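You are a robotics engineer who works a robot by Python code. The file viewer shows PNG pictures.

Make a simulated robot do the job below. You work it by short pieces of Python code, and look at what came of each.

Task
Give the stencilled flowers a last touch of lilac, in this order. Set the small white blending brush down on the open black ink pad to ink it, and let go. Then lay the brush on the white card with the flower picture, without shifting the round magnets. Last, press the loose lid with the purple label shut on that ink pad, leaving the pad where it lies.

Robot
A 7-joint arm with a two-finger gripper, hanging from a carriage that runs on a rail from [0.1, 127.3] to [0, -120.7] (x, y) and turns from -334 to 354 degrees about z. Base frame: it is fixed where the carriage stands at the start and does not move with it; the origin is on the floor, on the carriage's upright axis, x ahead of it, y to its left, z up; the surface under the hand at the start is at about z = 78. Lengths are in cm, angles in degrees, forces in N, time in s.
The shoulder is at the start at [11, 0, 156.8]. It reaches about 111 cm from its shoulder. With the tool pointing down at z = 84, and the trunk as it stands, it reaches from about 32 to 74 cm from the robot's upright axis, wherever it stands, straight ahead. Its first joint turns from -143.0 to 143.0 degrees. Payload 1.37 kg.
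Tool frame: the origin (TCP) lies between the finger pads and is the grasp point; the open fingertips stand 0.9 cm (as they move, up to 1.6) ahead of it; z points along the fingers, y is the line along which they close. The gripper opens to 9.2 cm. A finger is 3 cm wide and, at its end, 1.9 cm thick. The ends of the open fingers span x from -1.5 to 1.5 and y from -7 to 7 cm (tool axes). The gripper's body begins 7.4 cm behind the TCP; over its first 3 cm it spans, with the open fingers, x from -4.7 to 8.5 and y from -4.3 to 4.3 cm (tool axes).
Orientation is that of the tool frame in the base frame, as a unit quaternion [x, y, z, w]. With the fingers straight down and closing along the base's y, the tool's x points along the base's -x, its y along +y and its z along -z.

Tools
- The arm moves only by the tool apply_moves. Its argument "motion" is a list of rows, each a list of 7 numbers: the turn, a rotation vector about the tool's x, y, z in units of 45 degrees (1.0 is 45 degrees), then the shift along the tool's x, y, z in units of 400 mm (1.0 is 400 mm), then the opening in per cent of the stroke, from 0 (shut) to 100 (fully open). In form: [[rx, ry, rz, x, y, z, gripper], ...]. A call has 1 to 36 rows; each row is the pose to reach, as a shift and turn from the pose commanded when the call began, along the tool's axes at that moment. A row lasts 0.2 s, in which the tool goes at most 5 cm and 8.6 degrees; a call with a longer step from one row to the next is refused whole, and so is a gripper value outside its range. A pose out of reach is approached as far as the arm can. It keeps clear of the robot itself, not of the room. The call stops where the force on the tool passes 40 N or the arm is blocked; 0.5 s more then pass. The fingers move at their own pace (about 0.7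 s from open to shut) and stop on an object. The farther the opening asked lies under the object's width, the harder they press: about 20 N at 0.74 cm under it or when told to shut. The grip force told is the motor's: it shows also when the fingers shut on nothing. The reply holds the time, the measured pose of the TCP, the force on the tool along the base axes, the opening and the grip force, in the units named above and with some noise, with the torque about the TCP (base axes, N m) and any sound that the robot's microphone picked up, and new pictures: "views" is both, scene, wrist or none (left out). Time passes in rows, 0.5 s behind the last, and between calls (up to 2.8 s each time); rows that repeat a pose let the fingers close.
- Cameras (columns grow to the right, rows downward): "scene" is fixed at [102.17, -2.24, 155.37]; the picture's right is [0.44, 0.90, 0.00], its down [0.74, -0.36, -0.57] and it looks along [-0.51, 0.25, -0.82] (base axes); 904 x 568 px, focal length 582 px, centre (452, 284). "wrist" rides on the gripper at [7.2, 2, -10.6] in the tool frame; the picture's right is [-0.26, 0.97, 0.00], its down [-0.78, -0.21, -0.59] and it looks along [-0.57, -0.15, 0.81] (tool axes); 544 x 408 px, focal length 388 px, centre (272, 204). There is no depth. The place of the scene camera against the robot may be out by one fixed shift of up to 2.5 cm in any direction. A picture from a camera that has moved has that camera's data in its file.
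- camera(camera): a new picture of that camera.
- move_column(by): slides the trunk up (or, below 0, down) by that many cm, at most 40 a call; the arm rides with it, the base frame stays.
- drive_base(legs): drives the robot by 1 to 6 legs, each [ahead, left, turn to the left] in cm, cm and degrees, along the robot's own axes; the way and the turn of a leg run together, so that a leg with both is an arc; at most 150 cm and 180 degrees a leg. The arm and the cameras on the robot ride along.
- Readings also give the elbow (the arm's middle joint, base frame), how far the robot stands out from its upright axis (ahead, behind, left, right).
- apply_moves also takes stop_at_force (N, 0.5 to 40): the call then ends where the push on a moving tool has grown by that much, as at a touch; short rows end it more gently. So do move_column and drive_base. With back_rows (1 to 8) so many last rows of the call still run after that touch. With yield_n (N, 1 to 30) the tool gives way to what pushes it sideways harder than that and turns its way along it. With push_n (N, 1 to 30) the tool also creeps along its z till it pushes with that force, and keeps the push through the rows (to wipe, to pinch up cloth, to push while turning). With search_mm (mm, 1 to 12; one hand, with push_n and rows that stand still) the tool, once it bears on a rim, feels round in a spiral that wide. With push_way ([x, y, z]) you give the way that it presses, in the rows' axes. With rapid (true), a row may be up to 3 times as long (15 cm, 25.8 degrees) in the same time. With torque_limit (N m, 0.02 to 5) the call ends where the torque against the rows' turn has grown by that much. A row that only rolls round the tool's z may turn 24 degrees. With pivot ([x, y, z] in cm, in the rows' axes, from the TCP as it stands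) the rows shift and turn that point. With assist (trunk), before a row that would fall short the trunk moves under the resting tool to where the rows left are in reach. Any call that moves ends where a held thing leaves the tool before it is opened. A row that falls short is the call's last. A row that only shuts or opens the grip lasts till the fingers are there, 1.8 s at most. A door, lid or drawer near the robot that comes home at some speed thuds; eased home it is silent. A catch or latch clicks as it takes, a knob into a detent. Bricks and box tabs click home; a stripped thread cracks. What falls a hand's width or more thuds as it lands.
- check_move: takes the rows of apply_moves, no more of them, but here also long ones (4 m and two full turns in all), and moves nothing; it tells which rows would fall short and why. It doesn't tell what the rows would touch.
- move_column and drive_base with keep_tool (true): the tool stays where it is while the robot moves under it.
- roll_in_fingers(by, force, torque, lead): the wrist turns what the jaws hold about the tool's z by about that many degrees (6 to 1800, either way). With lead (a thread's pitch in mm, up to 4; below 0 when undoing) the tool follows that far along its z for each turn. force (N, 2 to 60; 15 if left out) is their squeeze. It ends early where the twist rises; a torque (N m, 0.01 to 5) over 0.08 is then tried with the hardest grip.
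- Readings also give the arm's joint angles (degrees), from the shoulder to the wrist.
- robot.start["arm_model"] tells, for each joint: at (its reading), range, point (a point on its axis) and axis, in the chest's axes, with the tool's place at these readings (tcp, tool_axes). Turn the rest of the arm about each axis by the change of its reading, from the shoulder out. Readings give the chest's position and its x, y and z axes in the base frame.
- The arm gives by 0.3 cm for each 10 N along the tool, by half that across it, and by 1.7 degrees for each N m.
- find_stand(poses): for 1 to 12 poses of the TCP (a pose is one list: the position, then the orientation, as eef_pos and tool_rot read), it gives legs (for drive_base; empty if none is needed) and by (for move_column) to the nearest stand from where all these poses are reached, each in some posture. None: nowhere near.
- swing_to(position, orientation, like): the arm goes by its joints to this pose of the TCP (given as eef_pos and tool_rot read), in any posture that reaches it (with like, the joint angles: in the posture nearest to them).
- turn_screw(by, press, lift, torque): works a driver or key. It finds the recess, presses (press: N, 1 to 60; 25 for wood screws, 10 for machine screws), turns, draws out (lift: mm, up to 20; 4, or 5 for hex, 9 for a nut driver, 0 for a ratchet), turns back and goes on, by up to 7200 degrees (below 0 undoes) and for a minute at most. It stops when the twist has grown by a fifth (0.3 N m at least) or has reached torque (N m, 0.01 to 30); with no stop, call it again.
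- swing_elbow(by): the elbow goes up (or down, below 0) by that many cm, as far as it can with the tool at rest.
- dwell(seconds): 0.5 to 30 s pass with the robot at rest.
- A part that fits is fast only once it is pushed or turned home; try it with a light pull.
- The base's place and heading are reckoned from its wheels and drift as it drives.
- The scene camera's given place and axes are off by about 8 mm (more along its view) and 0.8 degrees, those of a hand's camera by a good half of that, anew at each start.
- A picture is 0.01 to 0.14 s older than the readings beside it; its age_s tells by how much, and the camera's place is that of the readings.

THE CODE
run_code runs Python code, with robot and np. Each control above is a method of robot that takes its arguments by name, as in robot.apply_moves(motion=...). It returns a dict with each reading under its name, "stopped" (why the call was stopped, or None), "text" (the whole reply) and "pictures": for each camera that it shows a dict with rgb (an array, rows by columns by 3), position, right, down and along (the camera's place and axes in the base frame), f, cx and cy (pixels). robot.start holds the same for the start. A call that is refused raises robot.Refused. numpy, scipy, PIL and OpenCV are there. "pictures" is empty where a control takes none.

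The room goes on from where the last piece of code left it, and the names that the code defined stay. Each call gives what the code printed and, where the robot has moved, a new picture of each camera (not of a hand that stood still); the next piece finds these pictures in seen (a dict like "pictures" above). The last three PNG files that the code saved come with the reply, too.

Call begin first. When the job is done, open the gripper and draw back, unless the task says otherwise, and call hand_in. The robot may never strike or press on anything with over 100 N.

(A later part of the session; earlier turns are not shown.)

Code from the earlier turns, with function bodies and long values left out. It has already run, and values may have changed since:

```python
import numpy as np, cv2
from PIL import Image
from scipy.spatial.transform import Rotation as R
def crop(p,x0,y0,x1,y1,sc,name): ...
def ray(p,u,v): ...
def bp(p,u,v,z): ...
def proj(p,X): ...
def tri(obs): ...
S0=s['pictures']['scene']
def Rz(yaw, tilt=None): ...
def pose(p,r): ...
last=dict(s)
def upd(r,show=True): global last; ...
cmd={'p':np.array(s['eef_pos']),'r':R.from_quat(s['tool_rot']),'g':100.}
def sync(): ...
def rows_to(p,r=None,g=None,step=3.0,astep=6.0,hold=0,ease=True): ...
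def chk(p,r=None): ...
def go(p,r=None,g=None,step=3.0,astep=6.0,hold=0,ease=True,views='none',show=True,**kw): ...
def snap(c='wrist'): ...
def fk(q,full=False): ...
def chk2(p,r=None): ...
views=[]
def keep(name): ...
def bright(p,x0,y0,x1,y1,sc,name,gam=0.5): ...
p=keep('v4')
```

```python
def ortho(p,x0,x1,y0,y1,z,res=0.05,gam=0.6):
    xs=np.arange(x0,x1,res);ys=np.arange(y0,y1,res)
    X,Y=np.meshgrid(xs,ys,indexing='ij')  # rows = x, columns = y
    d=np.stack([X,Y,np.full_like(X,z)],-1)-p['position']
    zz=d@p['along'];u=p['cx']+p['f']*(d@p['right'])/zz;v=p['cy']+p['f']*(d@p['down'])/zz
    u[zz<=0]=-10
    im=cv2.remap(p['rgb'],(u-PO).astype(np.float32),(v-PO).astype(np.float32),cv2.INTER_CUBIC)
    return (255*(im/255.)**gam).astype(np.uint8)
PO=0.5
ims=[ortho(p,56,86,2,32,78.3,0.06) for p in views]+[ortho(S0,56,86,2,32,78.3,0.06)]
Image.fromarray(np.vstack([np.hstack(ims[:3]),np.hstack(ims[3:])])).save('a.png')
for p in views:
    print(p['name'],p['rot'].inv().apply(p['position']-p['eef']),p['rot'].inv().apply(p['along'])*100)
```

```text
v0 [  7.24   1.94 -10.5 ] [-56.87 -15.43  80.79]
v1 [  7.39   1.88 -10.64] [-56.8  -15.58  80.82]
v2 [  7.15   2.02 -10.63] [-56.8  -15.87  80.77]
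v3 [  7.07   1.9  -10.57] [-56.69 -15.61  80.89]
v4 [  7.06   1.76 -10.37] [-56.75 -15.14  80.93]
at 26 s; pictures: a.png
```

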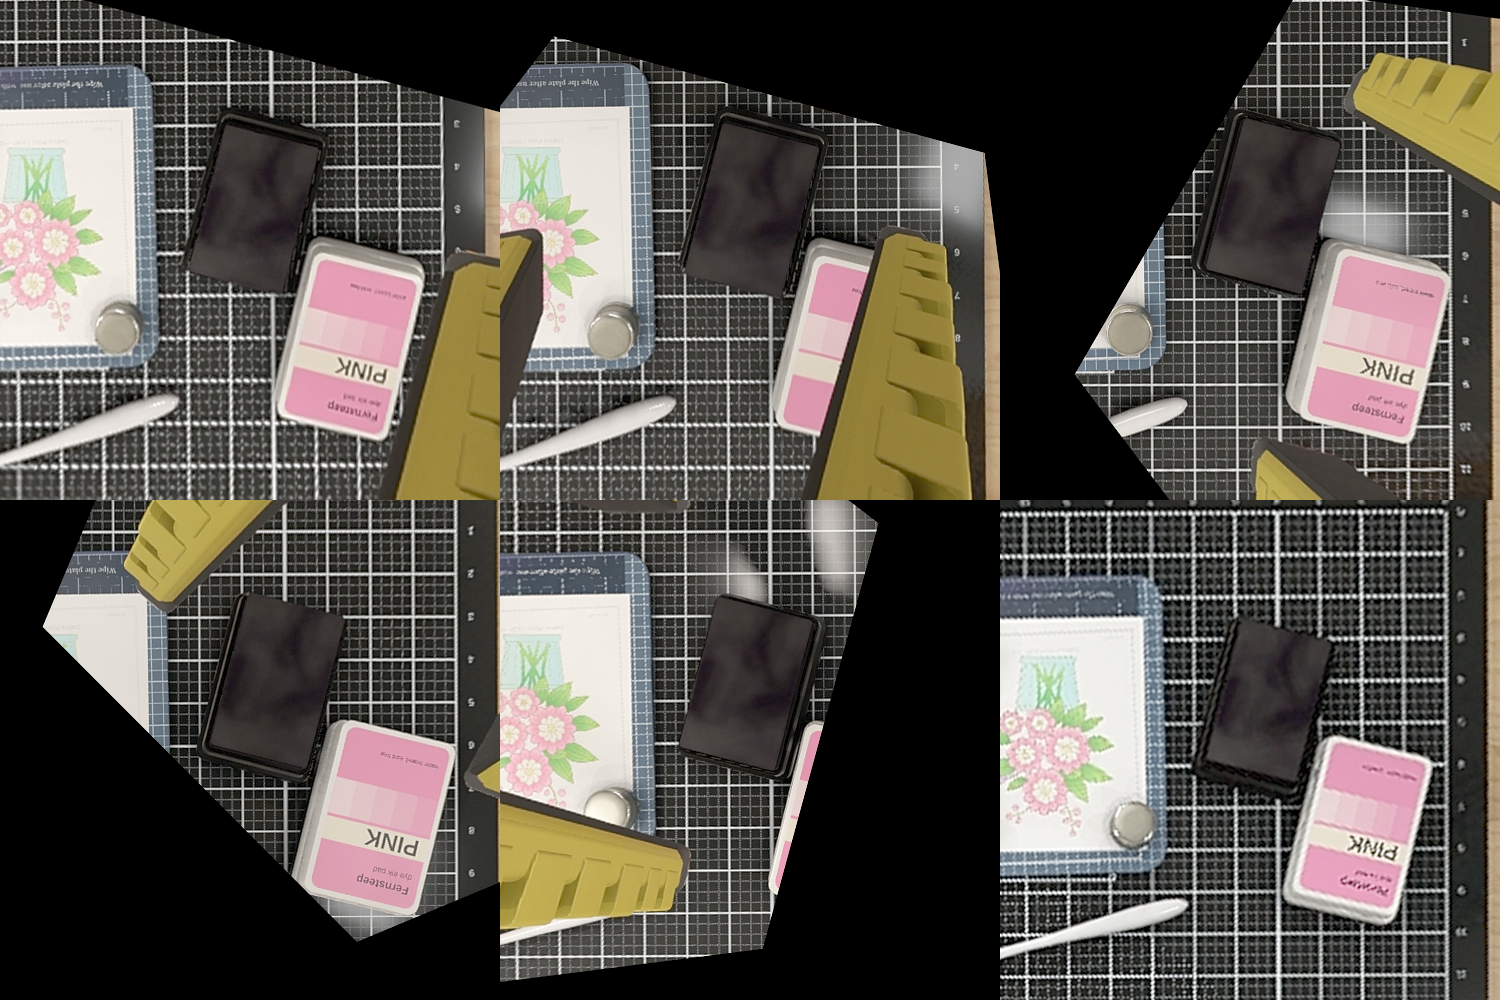

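```python
from scipy.optimize import least_squares
from scipy import ndimage as ni
G=2.54
def camR(p): return np.stack([p['right'],p['down'],p['along']],1)
def withcam(p,pos,Rm):
    q=dict(p);q['position']=np.array(pos);q['right'],q['down'],q['along']=Rm[:,0],Rm[:,1],Rm[:,2];return q
def projN(p,X):
    d=np.asarray(X,float)-p['position']; z=d@p['along']
    return np.stack([p['cx']+p['f']*(d@p['right'])/z,p['cy']+p['f']*(d@p['down'])/z],-1)
def crosses(p,z,x0=54,x1=94,y0=-14,y1=31,res=0.04):
    im=ortho(p,x0,x1,y0,y1,z,res,1.0).astype(np.float32); g=im.min(-1); mx=im.max(-1)
    L=41
    h=ni.uniform_filter1d(ni.gaussian_filter1d(g,1.5,0),L,1); v=ni.uniform_filter1d(ni.gaussian_filter1d(g,1.5,1),L,0)
    bg=ni.uniform_filter(g,L)
    sc=np.minimum(h-bg,v-bg)
    sat=ni.uniform_filter(mx-g,L); dead=ni.maximum_filter((mx==0).astype(np.float32)*0+ (ni.maximum_filter(mx,9)==0),L)
    ss=h+v
    pk=(sc==ni.maximum_filter(sc,35))&(sc>25)&(sat<12)&(bg<90)&(dead==0)
    out=[]
    for i,j in zip(*np.nonzero(pk)):
        if not(5<i<g.shape[0]-6 and 5<j<g.shape[1]-6): continue
        ii=i-3+np.argmax(h[i-3:i+4,j]);jj=j-3+np.argmax(v[i,j-3:j+4])
        a,b,c=h[ii-1:ii+2,j];di=0.5*(a-c)/(a-2*b+c-1e-6);a,b,c=v[i,jj-1:jj+2];dj=0.5*(a-c)/(a-2*b+c-1e-6)
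        if abs(di)<1 and abs(dj)<1: out.append([x0+(ii+di)*res,y0+(jj+dj)*res,z])
    return np.array(out)
ZM=78.3
init={'v0':(55.9,28.6),'v1':(55.9,28.5),'v2':(56.0,29.0),'v3':(55.3,29.4),'v4':(55.2,28.6)}
def gridfit(p,org,z=ZM):
    X=crosses(p,z); uv=projN(p,X)
    idx=np.round((X[:,:2]-org)/G); e=X[:,:2]-org-idx*G
    m=np.median(e,0); ok=np.linalg.norm(e-m,axis=1)<0.45
    P=np.c_[idx*G,np.zeros(len(idx))]
    o3=np.r_[org+m,z];R0=camR(p)
    def f(x,ok): return (projN(withcam(p,p['position']-o3+x[:3],R.from_rotvec(x[3:]).as_matrix()@R0),P[ok])-uv[ok]).ravel()
    x=np.zeros(6)
    for it in range(3):
        x=least_squares(f,x,args=(ok,),loss='soft_l1',f_scale=0.3).x
        er=np.linalg.norm(f(x,np.ones(len(P),bool)).reshape(-1,2),axis=1); ok=er<(1.5,0.8,0.6)[it]
    p['gP']=P[ok];p['guv']=uv[ok]
    p['mpos']=p['position']-o3+x[:3];p['mR']=R.from_rotvec(x[3:]).as_matrix()@R0
    print(p.get('name'),len(X),ok.sum(),'rms',np.sqrt((er[ok]**2).mean()).round(2),'m',m,'org',p['position']-p['mpos'],'rot',np.degrees(x[3:]))
for p in views: gridfit(p,np.array(init[p['name']]))
```

```text
v0 96 90 rms 0.09 m [ 0.08 -0.08] org [55.78 28.27 78.43] rot [-0.16  0.06 -0.42]
v1 60 55 rms 0.1 m [ 0.19 -0.15] org [55.75 28.24 78.51] rot [-0.13  0.09 -0.32]
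v2 41 40 rms 0.05 m [ 0.16 -0.09] org [56.1  28.78 78.44] rot [-0.07  0.03 -0.21]
v3 35 34 rms 0.06 m [ 0.06 -0.12] org [55.6  29.23 78.52] rot [ 0.1  -0.13 -0.25]
v4 45 43 rms 0.08 m [ 0.14 -0.26] org [55.16 28.43 78.33] rot [ 0.03  0.25 -0.4 ]
at 26 s; pictures: none, as the robot has not moved
```

```python
def handeye(vs,prior=True):
    def f(x):
        Rm=R.from_euler('z',x[9]).as_matrix();out=[]
        for p in vs:
            Rc=camR(p);pos=p['position']+Rc@x[:3];Rr=Rc@R.from_rotvec(x[3:6]).as_matrix()
            out+=list((pos-(x[6:9]+Rm@p['mpos']))/0.08)
            out+=list(np.degrees(R.from_matrix(Rr@(Rm@p['mR']).T).as_rotvec())/0.15)
        out+=list(x[:3]/0.5)
        return np.array(out)
    r=least_squares(f,np.r_[np.zeros(6),55.6,28.7,78.3,0]);x=r.x
    print('dt',x[:3],'dR',np.degrees(x[3:6]),'mat',x[6:9],'yaw',np.degrees(x[9]))
    print(r.fun[:-3].reshape(-1,6)*[.08,.08,.08,.15,.15,.15])
    return x
HE=handeye(views)
def corr(p):
    Rc=camR(p);return withcam(p,p['position']+Rc@HE[:3],Rc@R.from_rotvec(HE[3:6]).as_matrix())
def viamat(p):
    Rm=R.from_euler('z',HE[9]).as_matrix();return withcam(p,HE[6:9]+Rm@p['mpos'],Rm@p['mR'])
print(views[1]['rot'].inv().apply(camR(views[1])@HE[:3]))
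```

```text
dt [ 0.39 -0.27 -0.2 ] dR [ 0.03 -0.35  0.23] mat [55.59 28.71 78.45] yaw -0.07365841004670592
[[-0.02  0.02 -0.02  0.02  0.    0.1 ]
 [-0.05 -0.    0.07 -0.   -0.03 -0.  ]
 [ 0.03 -0.01 -0.01 -0.03 -0.15 -0.11]
 [-0.    0.04  0.08 -0.01  0.   -0.07]
 [ 0.04 -0.05 -0.11  0.03 -0.11  0.08]]
[ 0.22  0.46 -0.  ]
at 26 s; pictures: none, as the robot has not moved
```

```python
V=[viamat(p) for p in views]
# cushion corners (pixels from the 2x pictures)
cs={'A(-x,-y)':[(1,460/2,96/2),(2,745/2,43/2),(3,733/2,349/2),(4,329/2,300/2)],
'B(-x,+y)':[(1,686/2,96/2),(2,773/2,257/2),(3,567/2,429/2),(4,292/2,93/2)],
'C(+x,+y)':[(1,661/2,389/2),(2,468/2,331/2),(3,408/2,199/2),(4,650/2,92/2)],
'D(+x,-y)':[(1,481/2,391/2),(2,399/2,146/2),(3,597/2,90/2),(4,640/2,295/2)]}
C={}
for k,o in cs.items():
    C[k],e=tri([(V[i],u,v) for i,u,v in o]);print(k,C[k],e)
Cc=np.array(list(C.values()));print(Cc.mean(0),np.linalg.norm(Cc-np.roll(Cc,1,0),axis=1))
d=(Cc[2]+Cc[3]-Cc[0]-Cc[1]);print(np.degrees(np.arctan2(d[1],d[0])))
def ortho2(p,c,yaw,hx,hy,res=0.02,gam=0.45,grid=True):
    xs=np.arange(-hx,hx,res)+res/2;ys=np.arange(-hy,hy,res)+res/2
    X,Y=np.meshgrid(xs,ys,indexing='ij');a=np.radians(yaw)
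    Wd=np.stack([c[0]+X*np.cos(a)-Y*np.sin(a),c[1]+X*np.sin(a)+Y*np.cos(a),np.full_like(X,c[2])],-1)
    uv=projN(p,Wd)-0.5
    im=cv2.remap(p['rgb'],uv[...,0].astype(np.float32),uv[...,1].astype(np.float32),cv2.INTER_CUBIC)
    im=(255*(im/255.)**gam).astype(np.uint8)
    if grid:
        for i in range(-int(hx),int(hx)+1):
            for j in range(-int(hy),int(hy)+1):
                cv2.circle(im,(int(round((j+hy)/res)),int(round((i+hx)/res))),2 if (i==0 or j==0) else 1,(255,0,0),-1)
    return im
c=Cc.mean(0);ya=np.degrees(np.arctan2(d[1],d[0]))
Image.fromarray(np.hstack([ortho2(p,c,ya,6,4.5,0.025) for p in V[1:]])).save('a.png')
```

```text
A(-x,-y) [62.65 16.01 79.85] [array([-1.2, -0.4]), array([-0.1, -0.4]), array([0.1, 1.7]), array([ 1.7, -0.9])]
B(-x,+y) [64.1  21.41 79.95] [array([ 1.2, -0.6]), array([-1.4,  0.1]), array([1. , 0.3]), array([0. , 0.1])]
C(+x,+y) [72.47 19.14 79.95] [array([-0.9,  0.5]), array([ 0.6, -0.9]), array([-0.3,  1.1]), array([ 1.1, -0.9])]
D(+x,-y) [71.03 13.82 79.97] [array([-0.5,  0. ]), array([-0.2, -0.2]), array([-1.6, -0.2]), array([-0.9,  0.4])]
[67.56 17.59 79.93] [8.67 5.59 8.67 5.51]
-14.940121853602768
at 26 s; pictures: a.png
```

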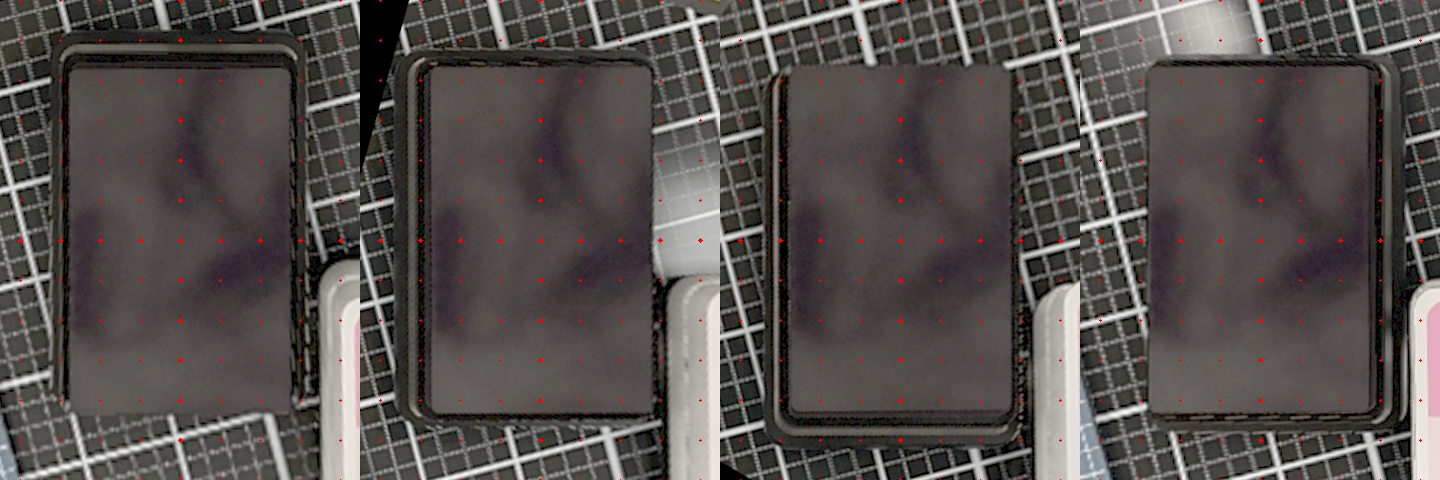

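```python
PADC=c.copy();PADY=ya
go([77,6,89],Rz(20),hold=0)
r=upd(robot.move_column(by=-10,keep_tool=True)); print(r['text']); sync()
go([76,5,86],Rz(25),hold=2); p=keep('v5'); bright(p,0,0,544,408,2,'a.png',0.7)
go([80,6,88],Rz(-60),hold=2); p=keep('v6'); bright(p,0,0,544,408,2,'b.png',0.7)
print(last['text'])
```

```text
pos [77.07, 6.0, 88.93] rot [-0.175, 0.985, 0.001, -0.002] F [0.4, -0.2, 0.0] M [-0.02, 0.01, 0.01] w 9.15 ff 0.0 stop None
pos [77.07, 6.01, 88.95] rot [-0.175, 0.985, -0.001, 0.0] F [-0.9, -0.3, -0.6] M [-0.03, 0.01, 0.02] w 9.15 ff 0.0 stop None
clock: 32.4
eef_pos: [77.07, 6.01, 88.95]
tool_rot: [-0.175, 0.985, -0.001, 0.0]
contact_force: [-0.9, -0.3, -0.6]
moment: [-0.03, 0.01, 0.02]
width: 9.15
finger_force: 0.0
joint angles: [37.7, 27.6, -28.9, 3.0, -6.2, -32.7, -1.1]
elbow: [55.59, -1.38, 116.89]
trunk travel left (down, up): [-19.6, 38.5]
robot x, y, heading: [-0.11, -0.13, -0.3]
stands out: [83.5, 14.0, 13.1, 17.8]
chest position: [-0.01, -0.0, 128.29]
chest axes: [[1.0, 0.0, 0.0001], [0.0, 1.0, 0.0], [-0.0001, 0.0, 1.0]]
pos [76.03, 4.92, 86.04] rot [-0.216, 0.976, -0.001, -0.001] F [-0.6, 0.2, 0.2] M [0.0, 0.02, 0.02] w 9.15 ff 0.1 stop None
pos [80.06, 6.06, 87.89] rot [0.5, 0.866, 0.0, -0.001] F [-0.4, -0.5, -0.6] M [0.01, -0.02, 0.01] w 9.15 ff 0.0 stop None
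clock: 37.1
eef_pos: [80.06, 6.06, 87.89]
tool_rot: [0.5, 0.866, 0.0, -0.001]
contact_force: [-0.4, -0.5, -0.6]
mean force: [-0.45, -0.37, 0.13]
moment: [0.01, -0.02, 0.01]
width: 9.15
finger_force: 0.0
joint angles: [25.4, 28.6, -20.6, 2.3, -2.6, -32.1, 75.5]
elbow: [58.16, 0.1, 116.9]
joints allow a turn about the tool's z of: [100.0, -240.0]
trunk travel left (down, up): [-19.6, 38.5]
robot x, y, heading: [-0.11, -0.13, -0.3]
stands out: [86.9, 14.0, 15.6, 14.2]
chest position: [-0.04, 0.08, 126.91]
chest axes: [[1.0, 0.0, 0.0], [0.0, 1.0, 0.0], [0.0, 0.0, 1.0]]
at 37 s; pictures: scene, wrist, a.png, b.png
```

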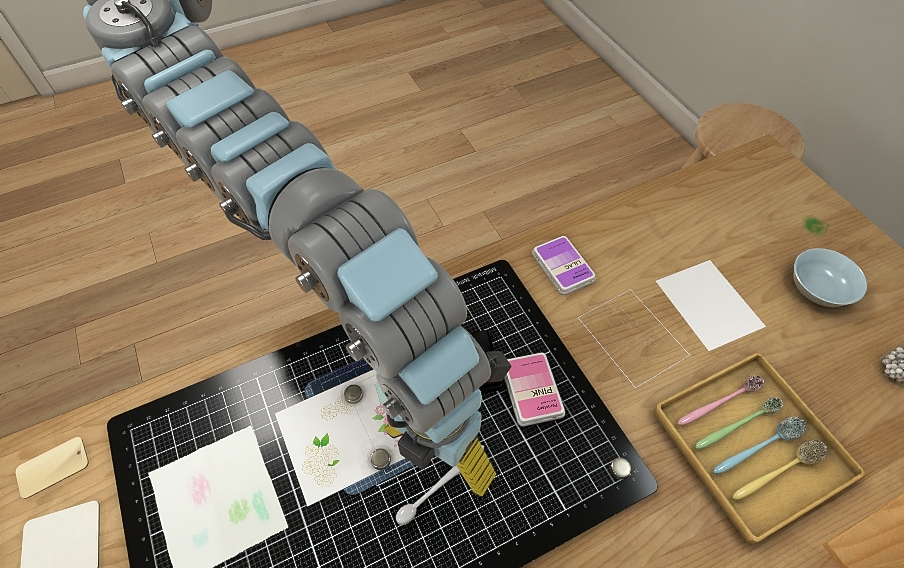

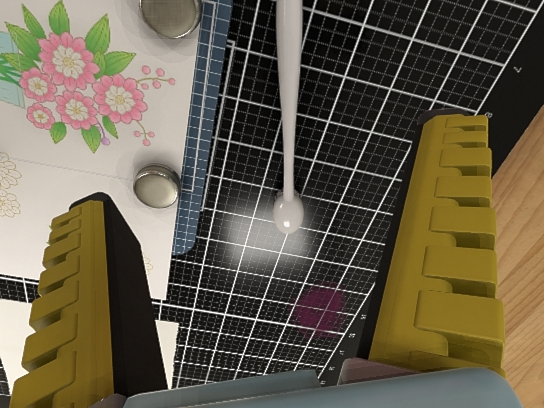

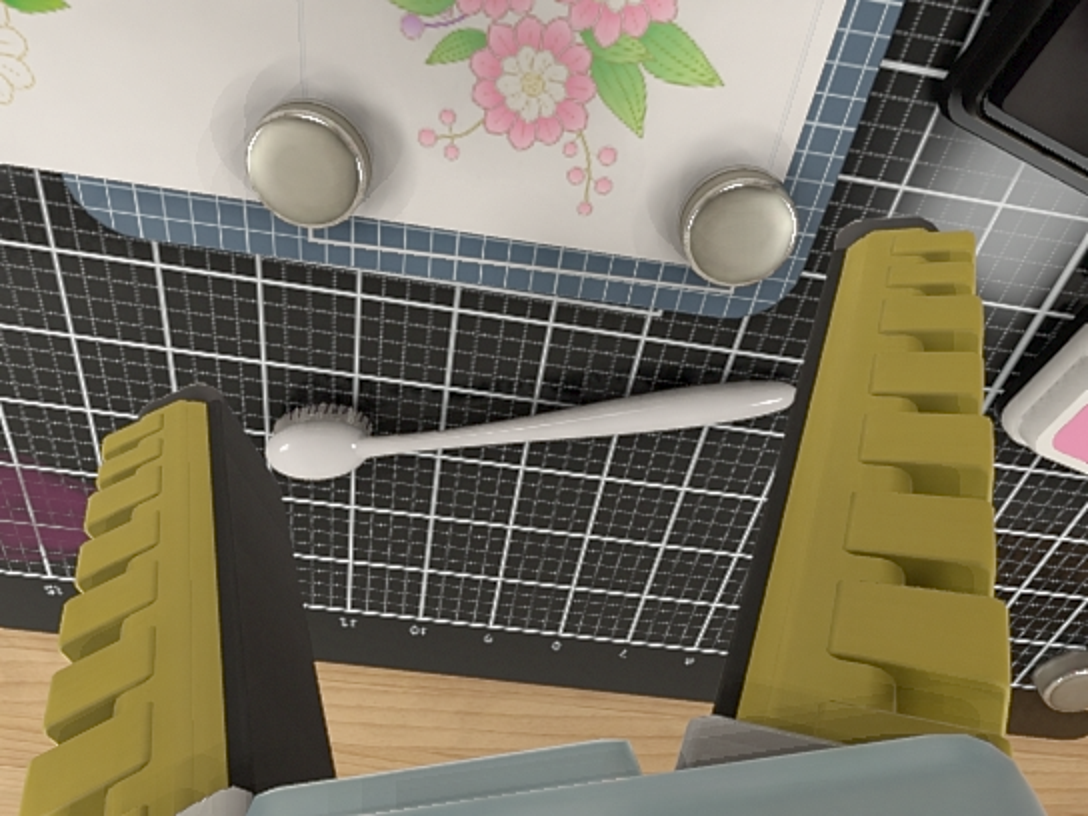

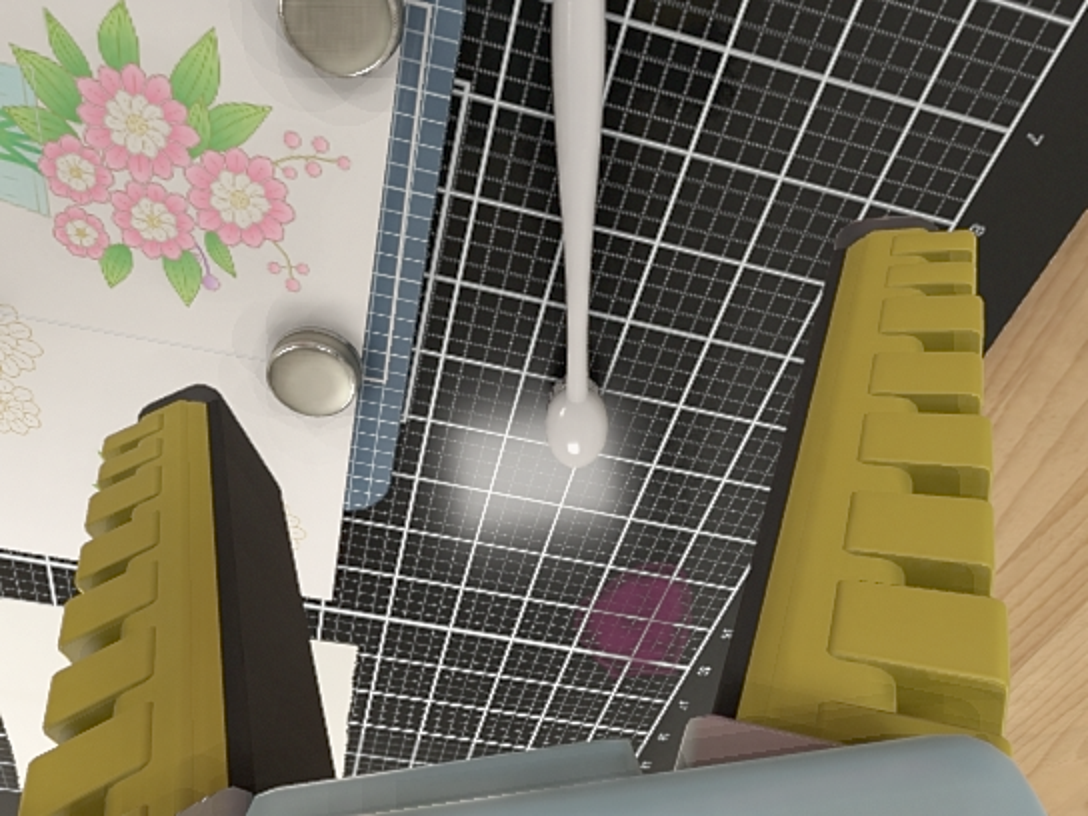

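```python
def refine(p):
    q=corr(p); q2=dict(q)
    gridfit(q2,HE[6:8],HE[8])
    for k in('gP','guv','mpos','mR'): p[k]=q2[k]
    return viamat(p)
V+= [refine(views[5]),refine(views[6])]
HE2=handeye(views)
print('tail',tri([(V[1],529/2,550/2),(V[2],159/2,248/2),(V[5],797/2,394/2)]))
print('headc',tri([(V[4],1033/2,539/2),(V[5],316/2,448/2),(V[6],577/2,428/2)]))
print('headtip',tri([(V[5],266/2,452/2),(V[6],576/2,464/2)]))
print('neck',tri([(V[5],366/2,448/2),(V[6],577/2,400/2),(V[4],1026/2,520/2)]))
crop(views[5],120,170,410,260,5,'a.png')
```

```text
v5 45 45 rms 0.07 m [-0.03 -0.14] org [55.58 28.64 78.43] rot [ 0.09 -0.    0.1 ]
v6 44 41 rms 0.03 m [-0.   -0.11] org [55.59 28.68 78.55] rot [ 0.01 -0.03  0.09]
dt [ 0.39 -0.26 -0.2 ] dR [ 0.02 -0.33  0.24] mat [55.6  28.7  78.46] yaw -0.07132954405524929
[[-0.02  0.03 -0.03  0.04 -0.    0.1 ]
 [-0.05  0.01  0.05  0.02 -0.04  0.  ]
 [ 0.02  0.   -0.02 -0.01 -0.13 -0.1 ]
 [-0.01  0.04  0.07 -0.02  0.02 -0.06]
 [ 0.04 -0.04 -0.12  0.03 -0.13  0.09]
 [ 0.02 -0.05 -0.03 -0.07  0.   -0.02]
 [ 0.02  0.01  0.09 -0.01  0.02 -0.01]]
tail (array([79.27, 12.92, 78.76]), [array([-0.6, -0.6]), array([-0.5,  1.4]), array([-0.1, -0.4])])
headc (array([82.89, -0.14, 79.44]), [array([0.4, 0.7]), array([ 0. , -0.7]), array([ 0.4, -0.5])])
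headtip (array([83.21, -1.51, 79.56]), [array([ 0.1, -0.1]), array([0. , 0.2])])
neck (array([82.45,  1.22, 79.73]), [array([-1.4, -0.1]), array([-0.2, -2.8]), array([1.2, 1.2])])
at 37 s; pictures: a.png
```

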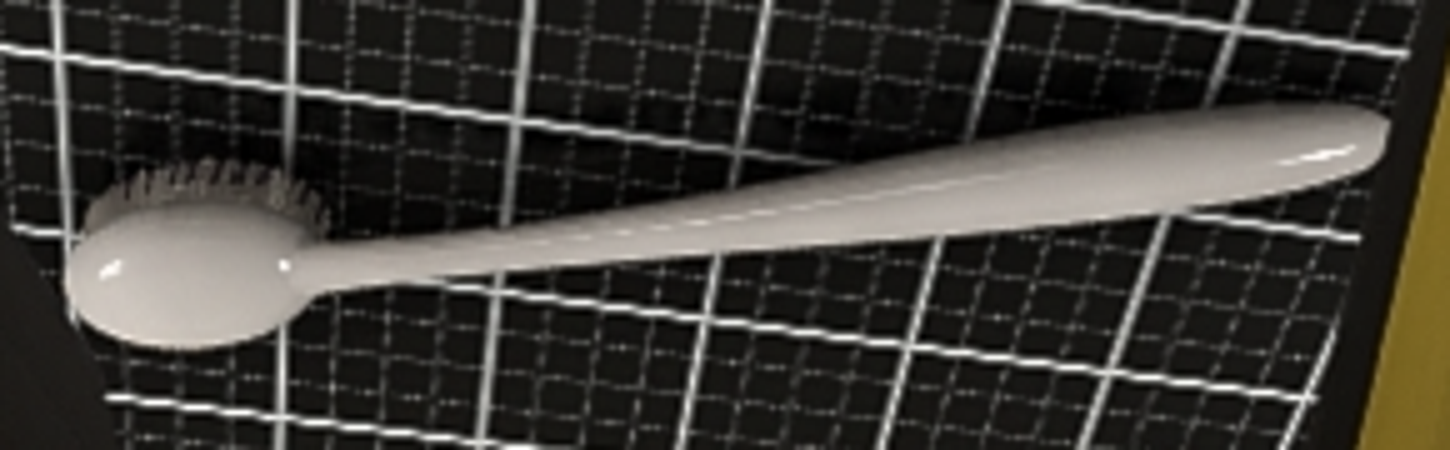

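```python
print('card corner',tri([(V[1],251/2,122/2),(V[3],893/2,217/2),(V[4],393/2,431/2)]))
print('m3',tri([(V[1],398/2,492/2),(V[2],173/2,67/2),(V[5],738/2,234/2)]))
print('m2',tri([(V[5],306/2,168/2),(V[6],314/2,380/2)]))
print('berry',tri([(V[5],585/2,209/2),(V[6],344/2,162/2),(V[1],313/2,504/2)]))
print('stencil corner',tri([(V[5],661/2,313/2),(V[6],469/2,85/2)]))
print('stencil corner2',tri([(V[5],311/2,240/2),(V[6],386/2,382/2)]))
TIP=np.array([83.21,-1.51]);TAIL=np.array([79.27,12.92]);bd=(TAIL-TIP)/np.linalg.norm(TAIL-TIP)
BY=np.degrees(np.arctan2(-bd[1],-bd[0]));print(BY)
gp=TIP+10*bd;print(gp)
go([gp[0],gp[1],86],Rz(BY),g=24,hold=4); p=keep('v7'); bright(p,0,0,544,408,2,'a.png',0.7)
Image.fromarray(np.hstack([ortho2(q,[79,6,78.6],0,7,9,0.025,0.7) for q in V[5:7]])).save('b.png')
```

```text
card corner (array([62.09, 10.36, 78.64]), [array([ 0.5, -0. ]), array([2.5, 1.4]), array([ 1.6, -1.3])])
m3 (array([74.72,  9.59, 79.49]), [array([0.4, 0.8]), array([ 0.7, -0.6]), array([-0.4, -0.4])])
m2 (array([74.86, -0.34, 79.49]), [array([-0.6,  0.5]), array([-0.3, -0.5])])
berry (array([74.97,  6.05, 78.79]), [array([-0.1, -0.7]), array([-0.1,  0.3]), array([0.4, 0.3])])
stencil corner (array([77.66,  8.62, 78.4 ]), [array([-0.7,  0.4]), array([-0.5, -0.8])])
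stencil corner2 (array([76.89, -0.39, 78.81]), [array([-0.2,  0.1]), array([-0.1, -0.1])])
-74.72808394195204
[80.58  8.14]
pos [80.63, 8.12, 86.0] rot [0.607, 0.795, 0.002, 0.0] F [0.2, 0.8, -0.3] M [0.02, -0.04, -0.01] w 2.35 ff 2.7 stop None
at 39 s; pictures: scene, wrist, a.png, b.png
```

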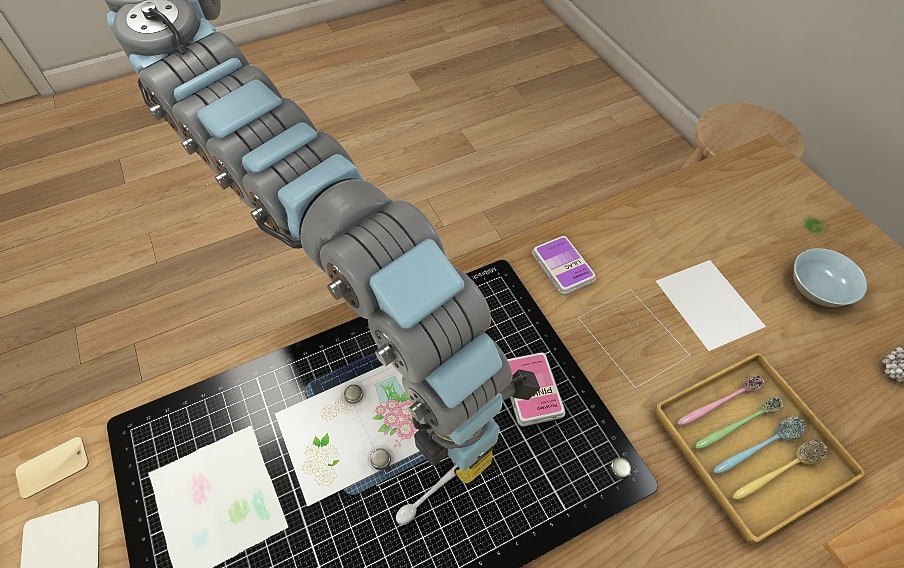

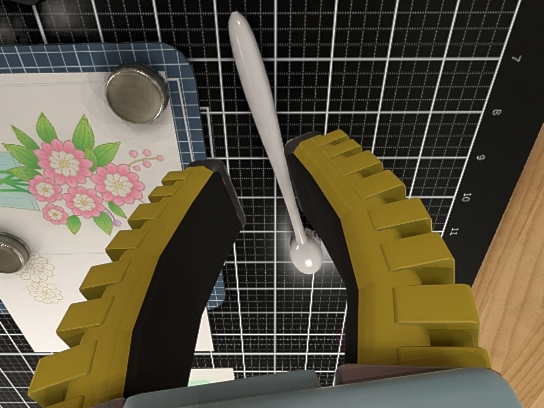

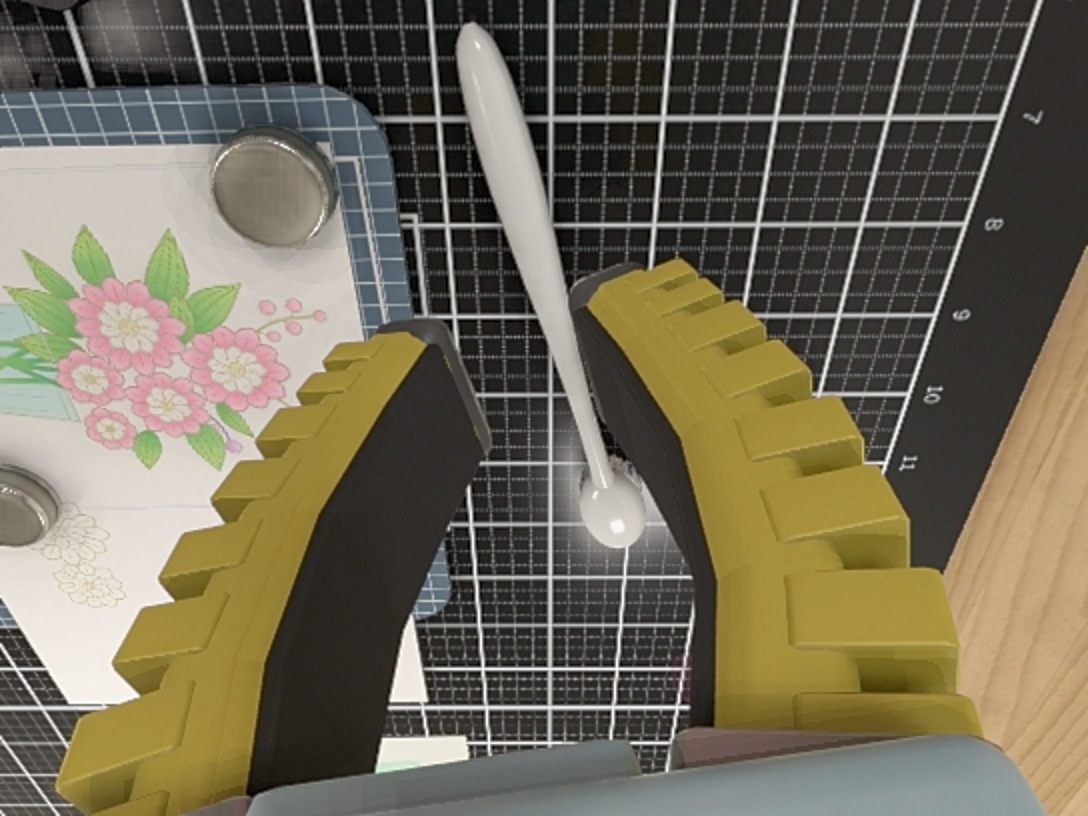

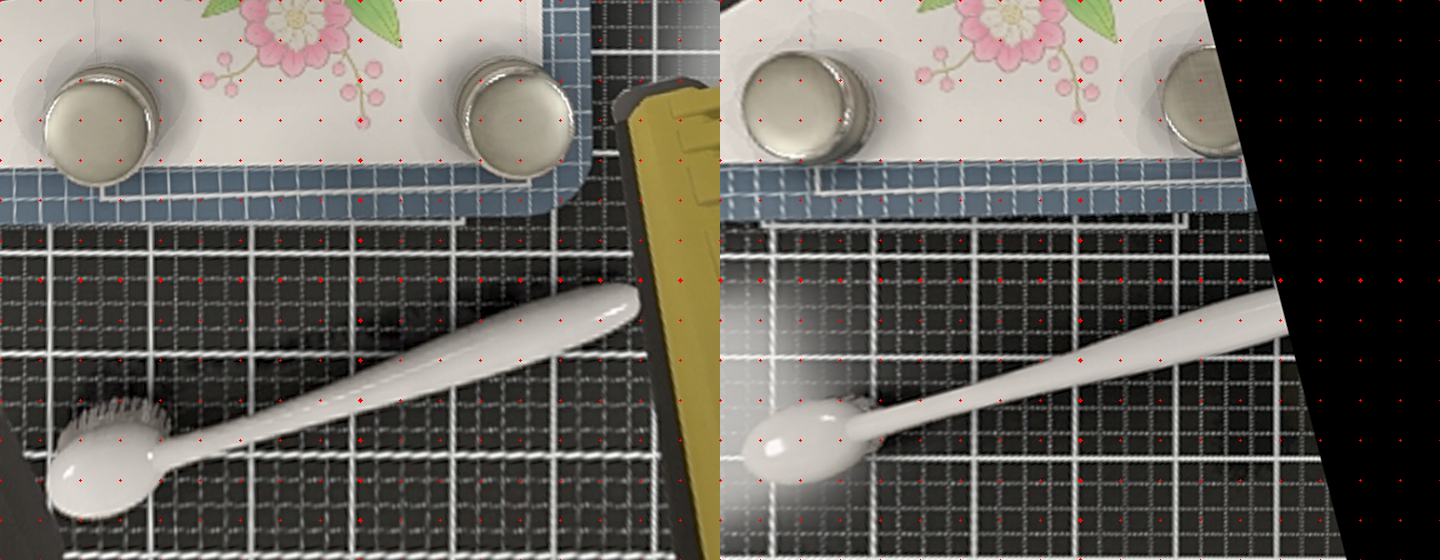

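```python
CAMT=dict(position=np.array([7.2,2,-10.6]),f=388.,cx=272.,cy=204.)
Rt=views[1]['rot'].inv()
rr=np.array([-0.259,0.966,0]);aa=np.array([-0.568,-0.152,0.809]);dd=np.cross(aa,rr);print(dd)
CAMT=corr(dict(CAMT,right=rr,down=dd,along=aa));print(CAMT)
def onx(u,v,x=1.5):
    o,d=ray(CAMT,u,v);return o+d*(x-o[0])/d[0]
crop(views[7],150,110,370,250,6,'a.png')
bright(views[7],150,110,370,250,6,'a.png',0.5)
for n,(u,v,x) in dict(Lin=(445,322,1.5),Lout=(378,326,1.5),Lyel=(325,352,1.5),Lfar=(492,447,-1.5),Lknee=(318,518,1.5),Rin=(570,293,1.5),Rout=(642,264,1.5),Ryel=(680,259,1.5),Rknee=(680,438,1.5)).items():
    print(n,onx(u/2,v/2,x))
print('open',onx(216/2,388/2),onx(140/2,410/2),onx(835/2,240/2),onx(935/2,222/2))
```

```text
[-0.78 -0.21 -0.59]
{'position': array([  7.42,   2.46, -10.6 ]), 'f': 388.0, 'cx': 272.0, 'cy': 204.0, 'right': array([-0.27,  0.96,  0.  ]), 'down': array([-0.78, -0.21, -0.59]), 'along': array([-0.57, -0.16,  0.81])}
Lin [ 1.5  -0.96  1.01]
Lout [ 1.5  -2.28  1.48]
Lyel [ 1.5  -3.19  0.99]
Lfar [-1.5  -1.08  1.23]
Lknee [ 1.5  -2.17 -3.44]
Rin [1.5  1.25 0.95]
Rout [1.5  2.51 1.36]
Ryel [1.5  3.13 1.2 ]
Rknee [ 1.5   2.49 -3.35]
open [ 1.5  -5.18  0.64] [ 1.5  -6.64  0.51] [1.5  5.44 0.57] [1.5  6.84 0.38]
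at 39 s; pictures: a.png
```

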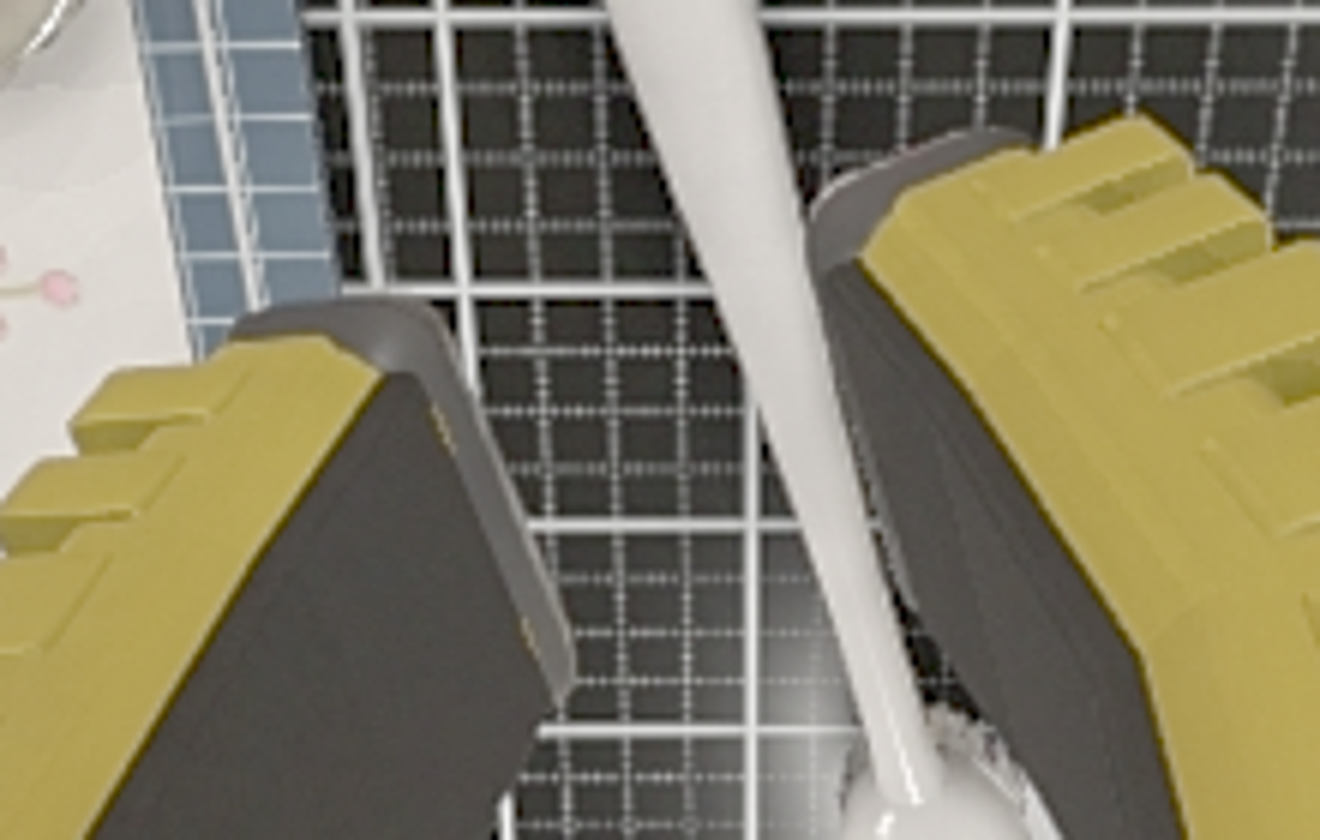

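```python
V.append(refine(views[7]))
def profile(p,s_,z):
    c=np.r_[TIP+s_*bd,z];n=np.array([bd[1],-bd[0],0]);ts=np.arange(-1.6,1.6,0.01)
    uv=projN(p,c+ts[:,None]*n)-0.5
    g=ni.map_coordinates(p['rgb'].min(-1).astype(float),[uv[:,1],uv[:,0]],order=1)
    m=ni.binary_opening(g>60,np.ones(25));lab,k=ni.label(m)
    if k==0:return None
    i=min(range(1,k+1),key=lambda i:abs(ts[lab==i].mean()));t=ts[lab==i];return t.min(),t.max()
for s_ in np.arange(1.4,15,1.0):
    out=[]
    for i in (5,0,7,6):
        a=profile(V[i],s_,79.0); out.append('   --   ' if a is None else '%5.2f %4.2f'%((a[0]+a[1])/2,a[1]-a[0]))
    c=np.r_[TIP+s_*bd,79];n=np.array([bd[1],-bd[0],0]);sl=[(c-V[i]['position'])@n/(V[i]['position'][2]-79) for i in (5,0,7,6)]
    print(round(s_,1),' | '.join(out),np.array(sl))
```

```text
v7 37 35 rms 0.11 m [0.01 0.04] org [55.6  28.75 78.41] rot [0.06 0.   0.01]
1.4  0.36 2.46 |  0.26 2.53 | -0.23 2.74 | -0.19 2.81 [ 0.74  0.7  -0.13  0.04]
2.4  0.23 1.78 |  0.34 2.13 | -0.16 0.89 |  0.00 1.32 [ 0.74  0.7  -0.13  0.04]
3.4  0.56 0.69 |  0.49 0.78 | -0.10 0.63 |  0.03 0.60 [ 0.74  0.7  -0.13  0.04]
4.4  0.52 0.64 |  0.59 1.00 | -0.09 0.61 |  0.03 0.59 [ 0.74  0.7  -0.13  0.04]
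5.4  0.49 0.69 |  0.42 0.86 | -0.09 0.63 | -0.22 1.11 [ 0.74  0.7  -0.13  0.04]
6.4  0.44 0.75 |  0.39 0.87 | -0.08 0.70 |  0.02 0.68 [ 0.74  0.7  -0.13  0.04]
7.4  0.39 0.88 |  0.33 1.00 | -0.06 0.79 | -0.01 0.83 [ 0.74  0.7  -0.13  0.04]
8.4  0.32 1.01 |  0.29 1.14 | -0.04 0.93 |  0.01 0.91 [ 0.74  0.7  -0.13  0.04]
9.4  0.24 1.14 |  0.23 1.29 | -0.04 1.03 |  0.00 1.02 [ 0.74  0.7  -0.13  0.04]
10.4  0.18 1.24 |  0.15 1.36 | -0.03 1.16 |  0.01 1.13 [ 0.74  0.7  -0.13  0.04]
11.4  0.11 1.32 |  0.09 1.44 | -0.03 1.21 |  0.00 1.20 [ 0.74  0.7  -0.13  0.04]
12.4  0.29 1.82 |  0.03 1.45 | -0.01 1.21 | -0.01 1.22 [ 0.74  0.7  -0.13  0.04]
13.4 -0.01 1.24 | -0.04 1.34 | -0.01 1.15 |    --    [ 0.74  0.7  -0.13  0.04]
14.4 -0.08 1.00 | -0.09 1.07 |  0.00 0.88 |    --    [ 0.74  0.7  -0.13  0.04]
at 39 s; pictures: none, as the robot has not moved
```

```python
SG=11.3
gp=TIP+SG*bd+0.12*np.array([bd[1],-bd[0]]);print(gp)
r=upd(robot.move_column(by=-4,keep_tool=True)); 
go([gp[0],gp[1],82],Rz(BY),g=21,step=1.5,hold=3); p=keep('v8')
print(last['text'])
def mark(p,pts,name,box=(0,0,544,408),sc=2,gam=0.7):
    x0,y0,x1,y1=box
    a=(255*(p['rgb'][y0:y1,x0:x1]/255.)**gam).astype(np.uint8); a=cv2.resize(a,None,fx=sc,fy=sc,interpolation=cv2.INTER_CUBIC)
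    for X in pts:
        u,v=(proj(p,X)-[x0,y0])*sc; cv2.circle(a,(int(round(u)),int(round(v))),2,(255,0,0),-1)
    Image.fromarray(a).save(name)
n=np.array([bd[1],-bd[0]])
pts=[np.r_[gp+a*bd+b*n,78.5] for a in (-1.5,0,1.5) for b in (-3,-2.2,-1,1,2.2,3)]
mark(corr(p),pts,'a.png')
```

```text
[80.35  9.42]
pos [80.64, 8.13, 86.01] rot [0.607, 0.795, 0.002, 0.0] F [0.0, 0.1, -0.2] M [0.0, 0.01, 0.02] w 2.35 ff 2.6 stop None
pos [80.33, 9.34, 82.03] rot [0.607, 0.795, 0.002, 0.0] F [-0.5, 0.4, -0.5] M [0.01, 0.0, 0.04] w 2.11 ff 2.9 stop None
clock: 42.0
eef_pos: [80.33, 9.34, 82.03]
tool_rot: [0.607, 0.795, 0.002, 0.0]
contact_force: [-0.5, 0.4, -0.5]
mean force: [0.23, -0.14, -0.22]
moment: [0.01, 0.0, 0.04]
width: 2.11
finger_force: 2.9
joint angles: [18.0, 29.1, -17.4, 0.6, -1.4, -30.0, 91.5]
elbow: [58.82, 2.8, 112.55]
joints allow a turn about the tool's z of: [90.0, -260.0]
trunk travel left (down, up): [-14.7, 43.4]
robot x, y, heading: [-0.11, -0.13, -0.3]
stands out: [86.7, 14.0, 19.3, 11.9]
chest position: [0.01, -0.01, 123.35]
chest axes: [[1.0, 0.0, 0.0], [0.0, 1.0, 0.0], [0.0, 0.0, 1.0]]
at 42 s; pictures: scene, wrist, a.png
```

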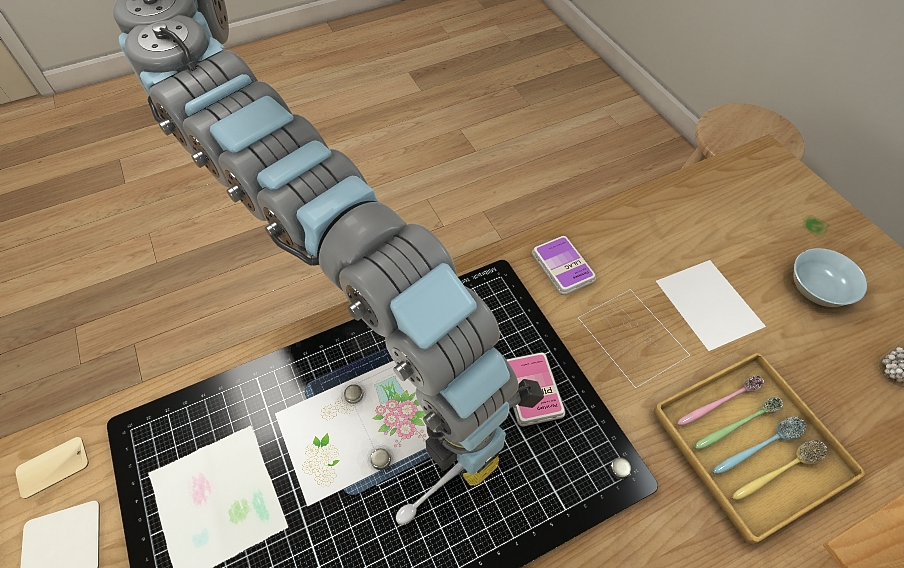

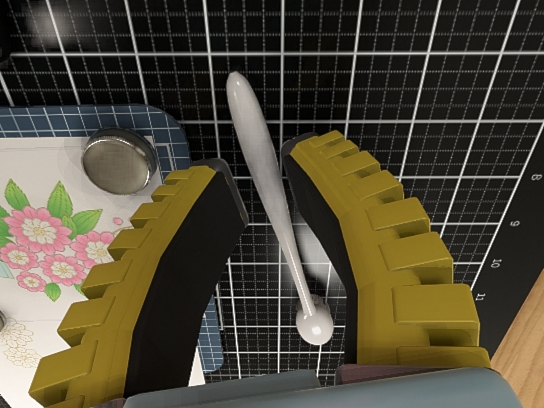

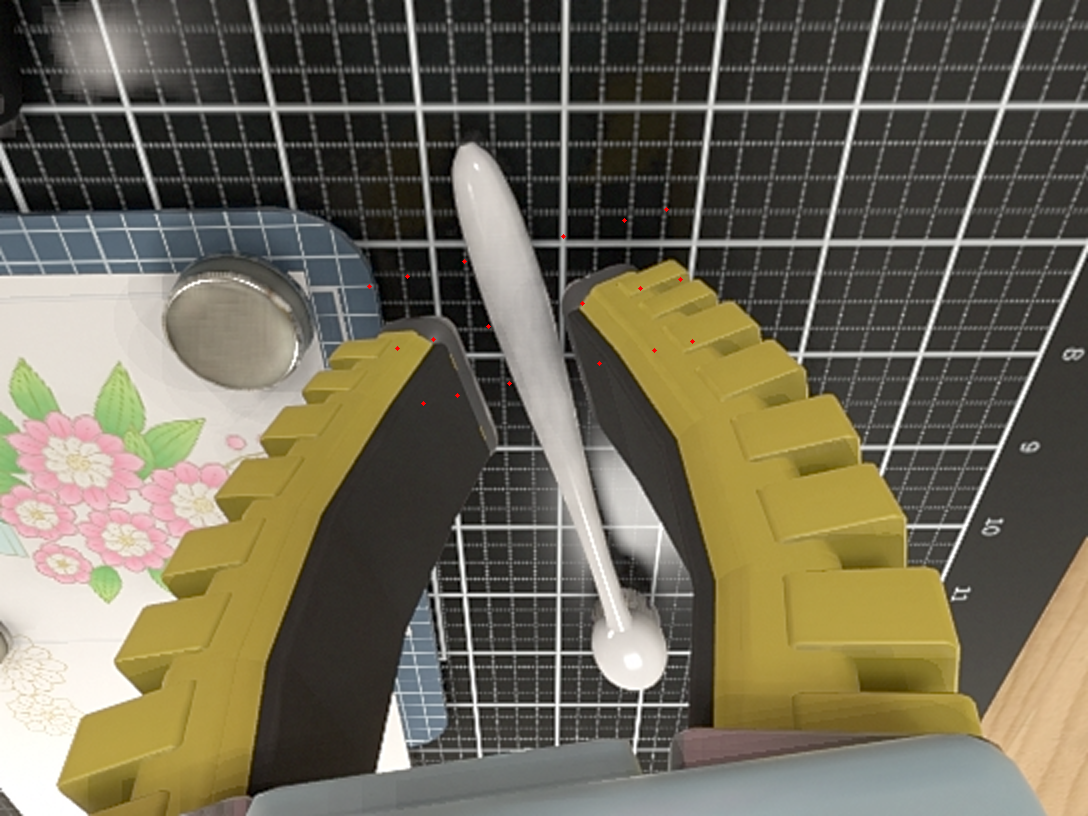

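```python
def touch(p,r=None,f=2.5,step=0.12,**kw):
    rows,p,r,g=rows_to(p,r,None,step,6,0,False)
    res=robot.apply_moves(motion=rows,views='none',stop_at_force=f,**kw); upd(res)
    if res['stopped']:
        print(res['text']); cmd['p']=np.array([p[0],p[1],res['eef_pos'][2]]);cmd['r']=r
    else: cmd['p']=p;cmd['r']=r
    return res
touch([gp[0],gp[1],79.5]); p=keep('v9'); bright(p,0,0,544,408,2,'a.png',0.7)
```

```text
pos [80.41, 9.4, 80.23] rot [0.607, 0.795, 0.001, -0.001] F [0.1, -0.2, 1.4] M [0.0, 0.05, 0.03] w 2.11 ff 3.4 stop stopped in row 18: the force on the tool changed by as much as was asked; the commanded pose now lies on the row's line, as far along as the tool got
clock: 46.0
eef_pos: [80.41, 9.4, 80.23]
tool_rot: [0.607, 0.795, 0.001, -0.001]
contact_force: [0.1, -0.2, 1.4]
moment: [0.0, 0.05, 0.03]
width: 2.11
finger_force: 3.4
joint angles: [15.5, 28.7, -15.8, 0.5, -2.0, -29.5, 90.7]
elbow: [59.45, 3.42, 111.3]
joints allow a turn about the tool's z of: [90.0, -260.0]
trunk travel left (down, up): [-15.0, 43.1]
robot x, y, heading: [-0.11, -0.13, -0.3]
stands out: [86.8, 14.0, 19.4, 11.1]
chest position: [0.01, -0.01, 123.34]
chest axes: [[1.0, 0.0, 0.0], [0.0, 1.0, 0.0], [0.0, 0.0, 1.0]]
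stopped in row 18: the force on the tool changed by as much as was asked; the commanded pose now lies on the row's line, as far along as the tool got
at 46 s; pictures: scene, wrist, a.png
```

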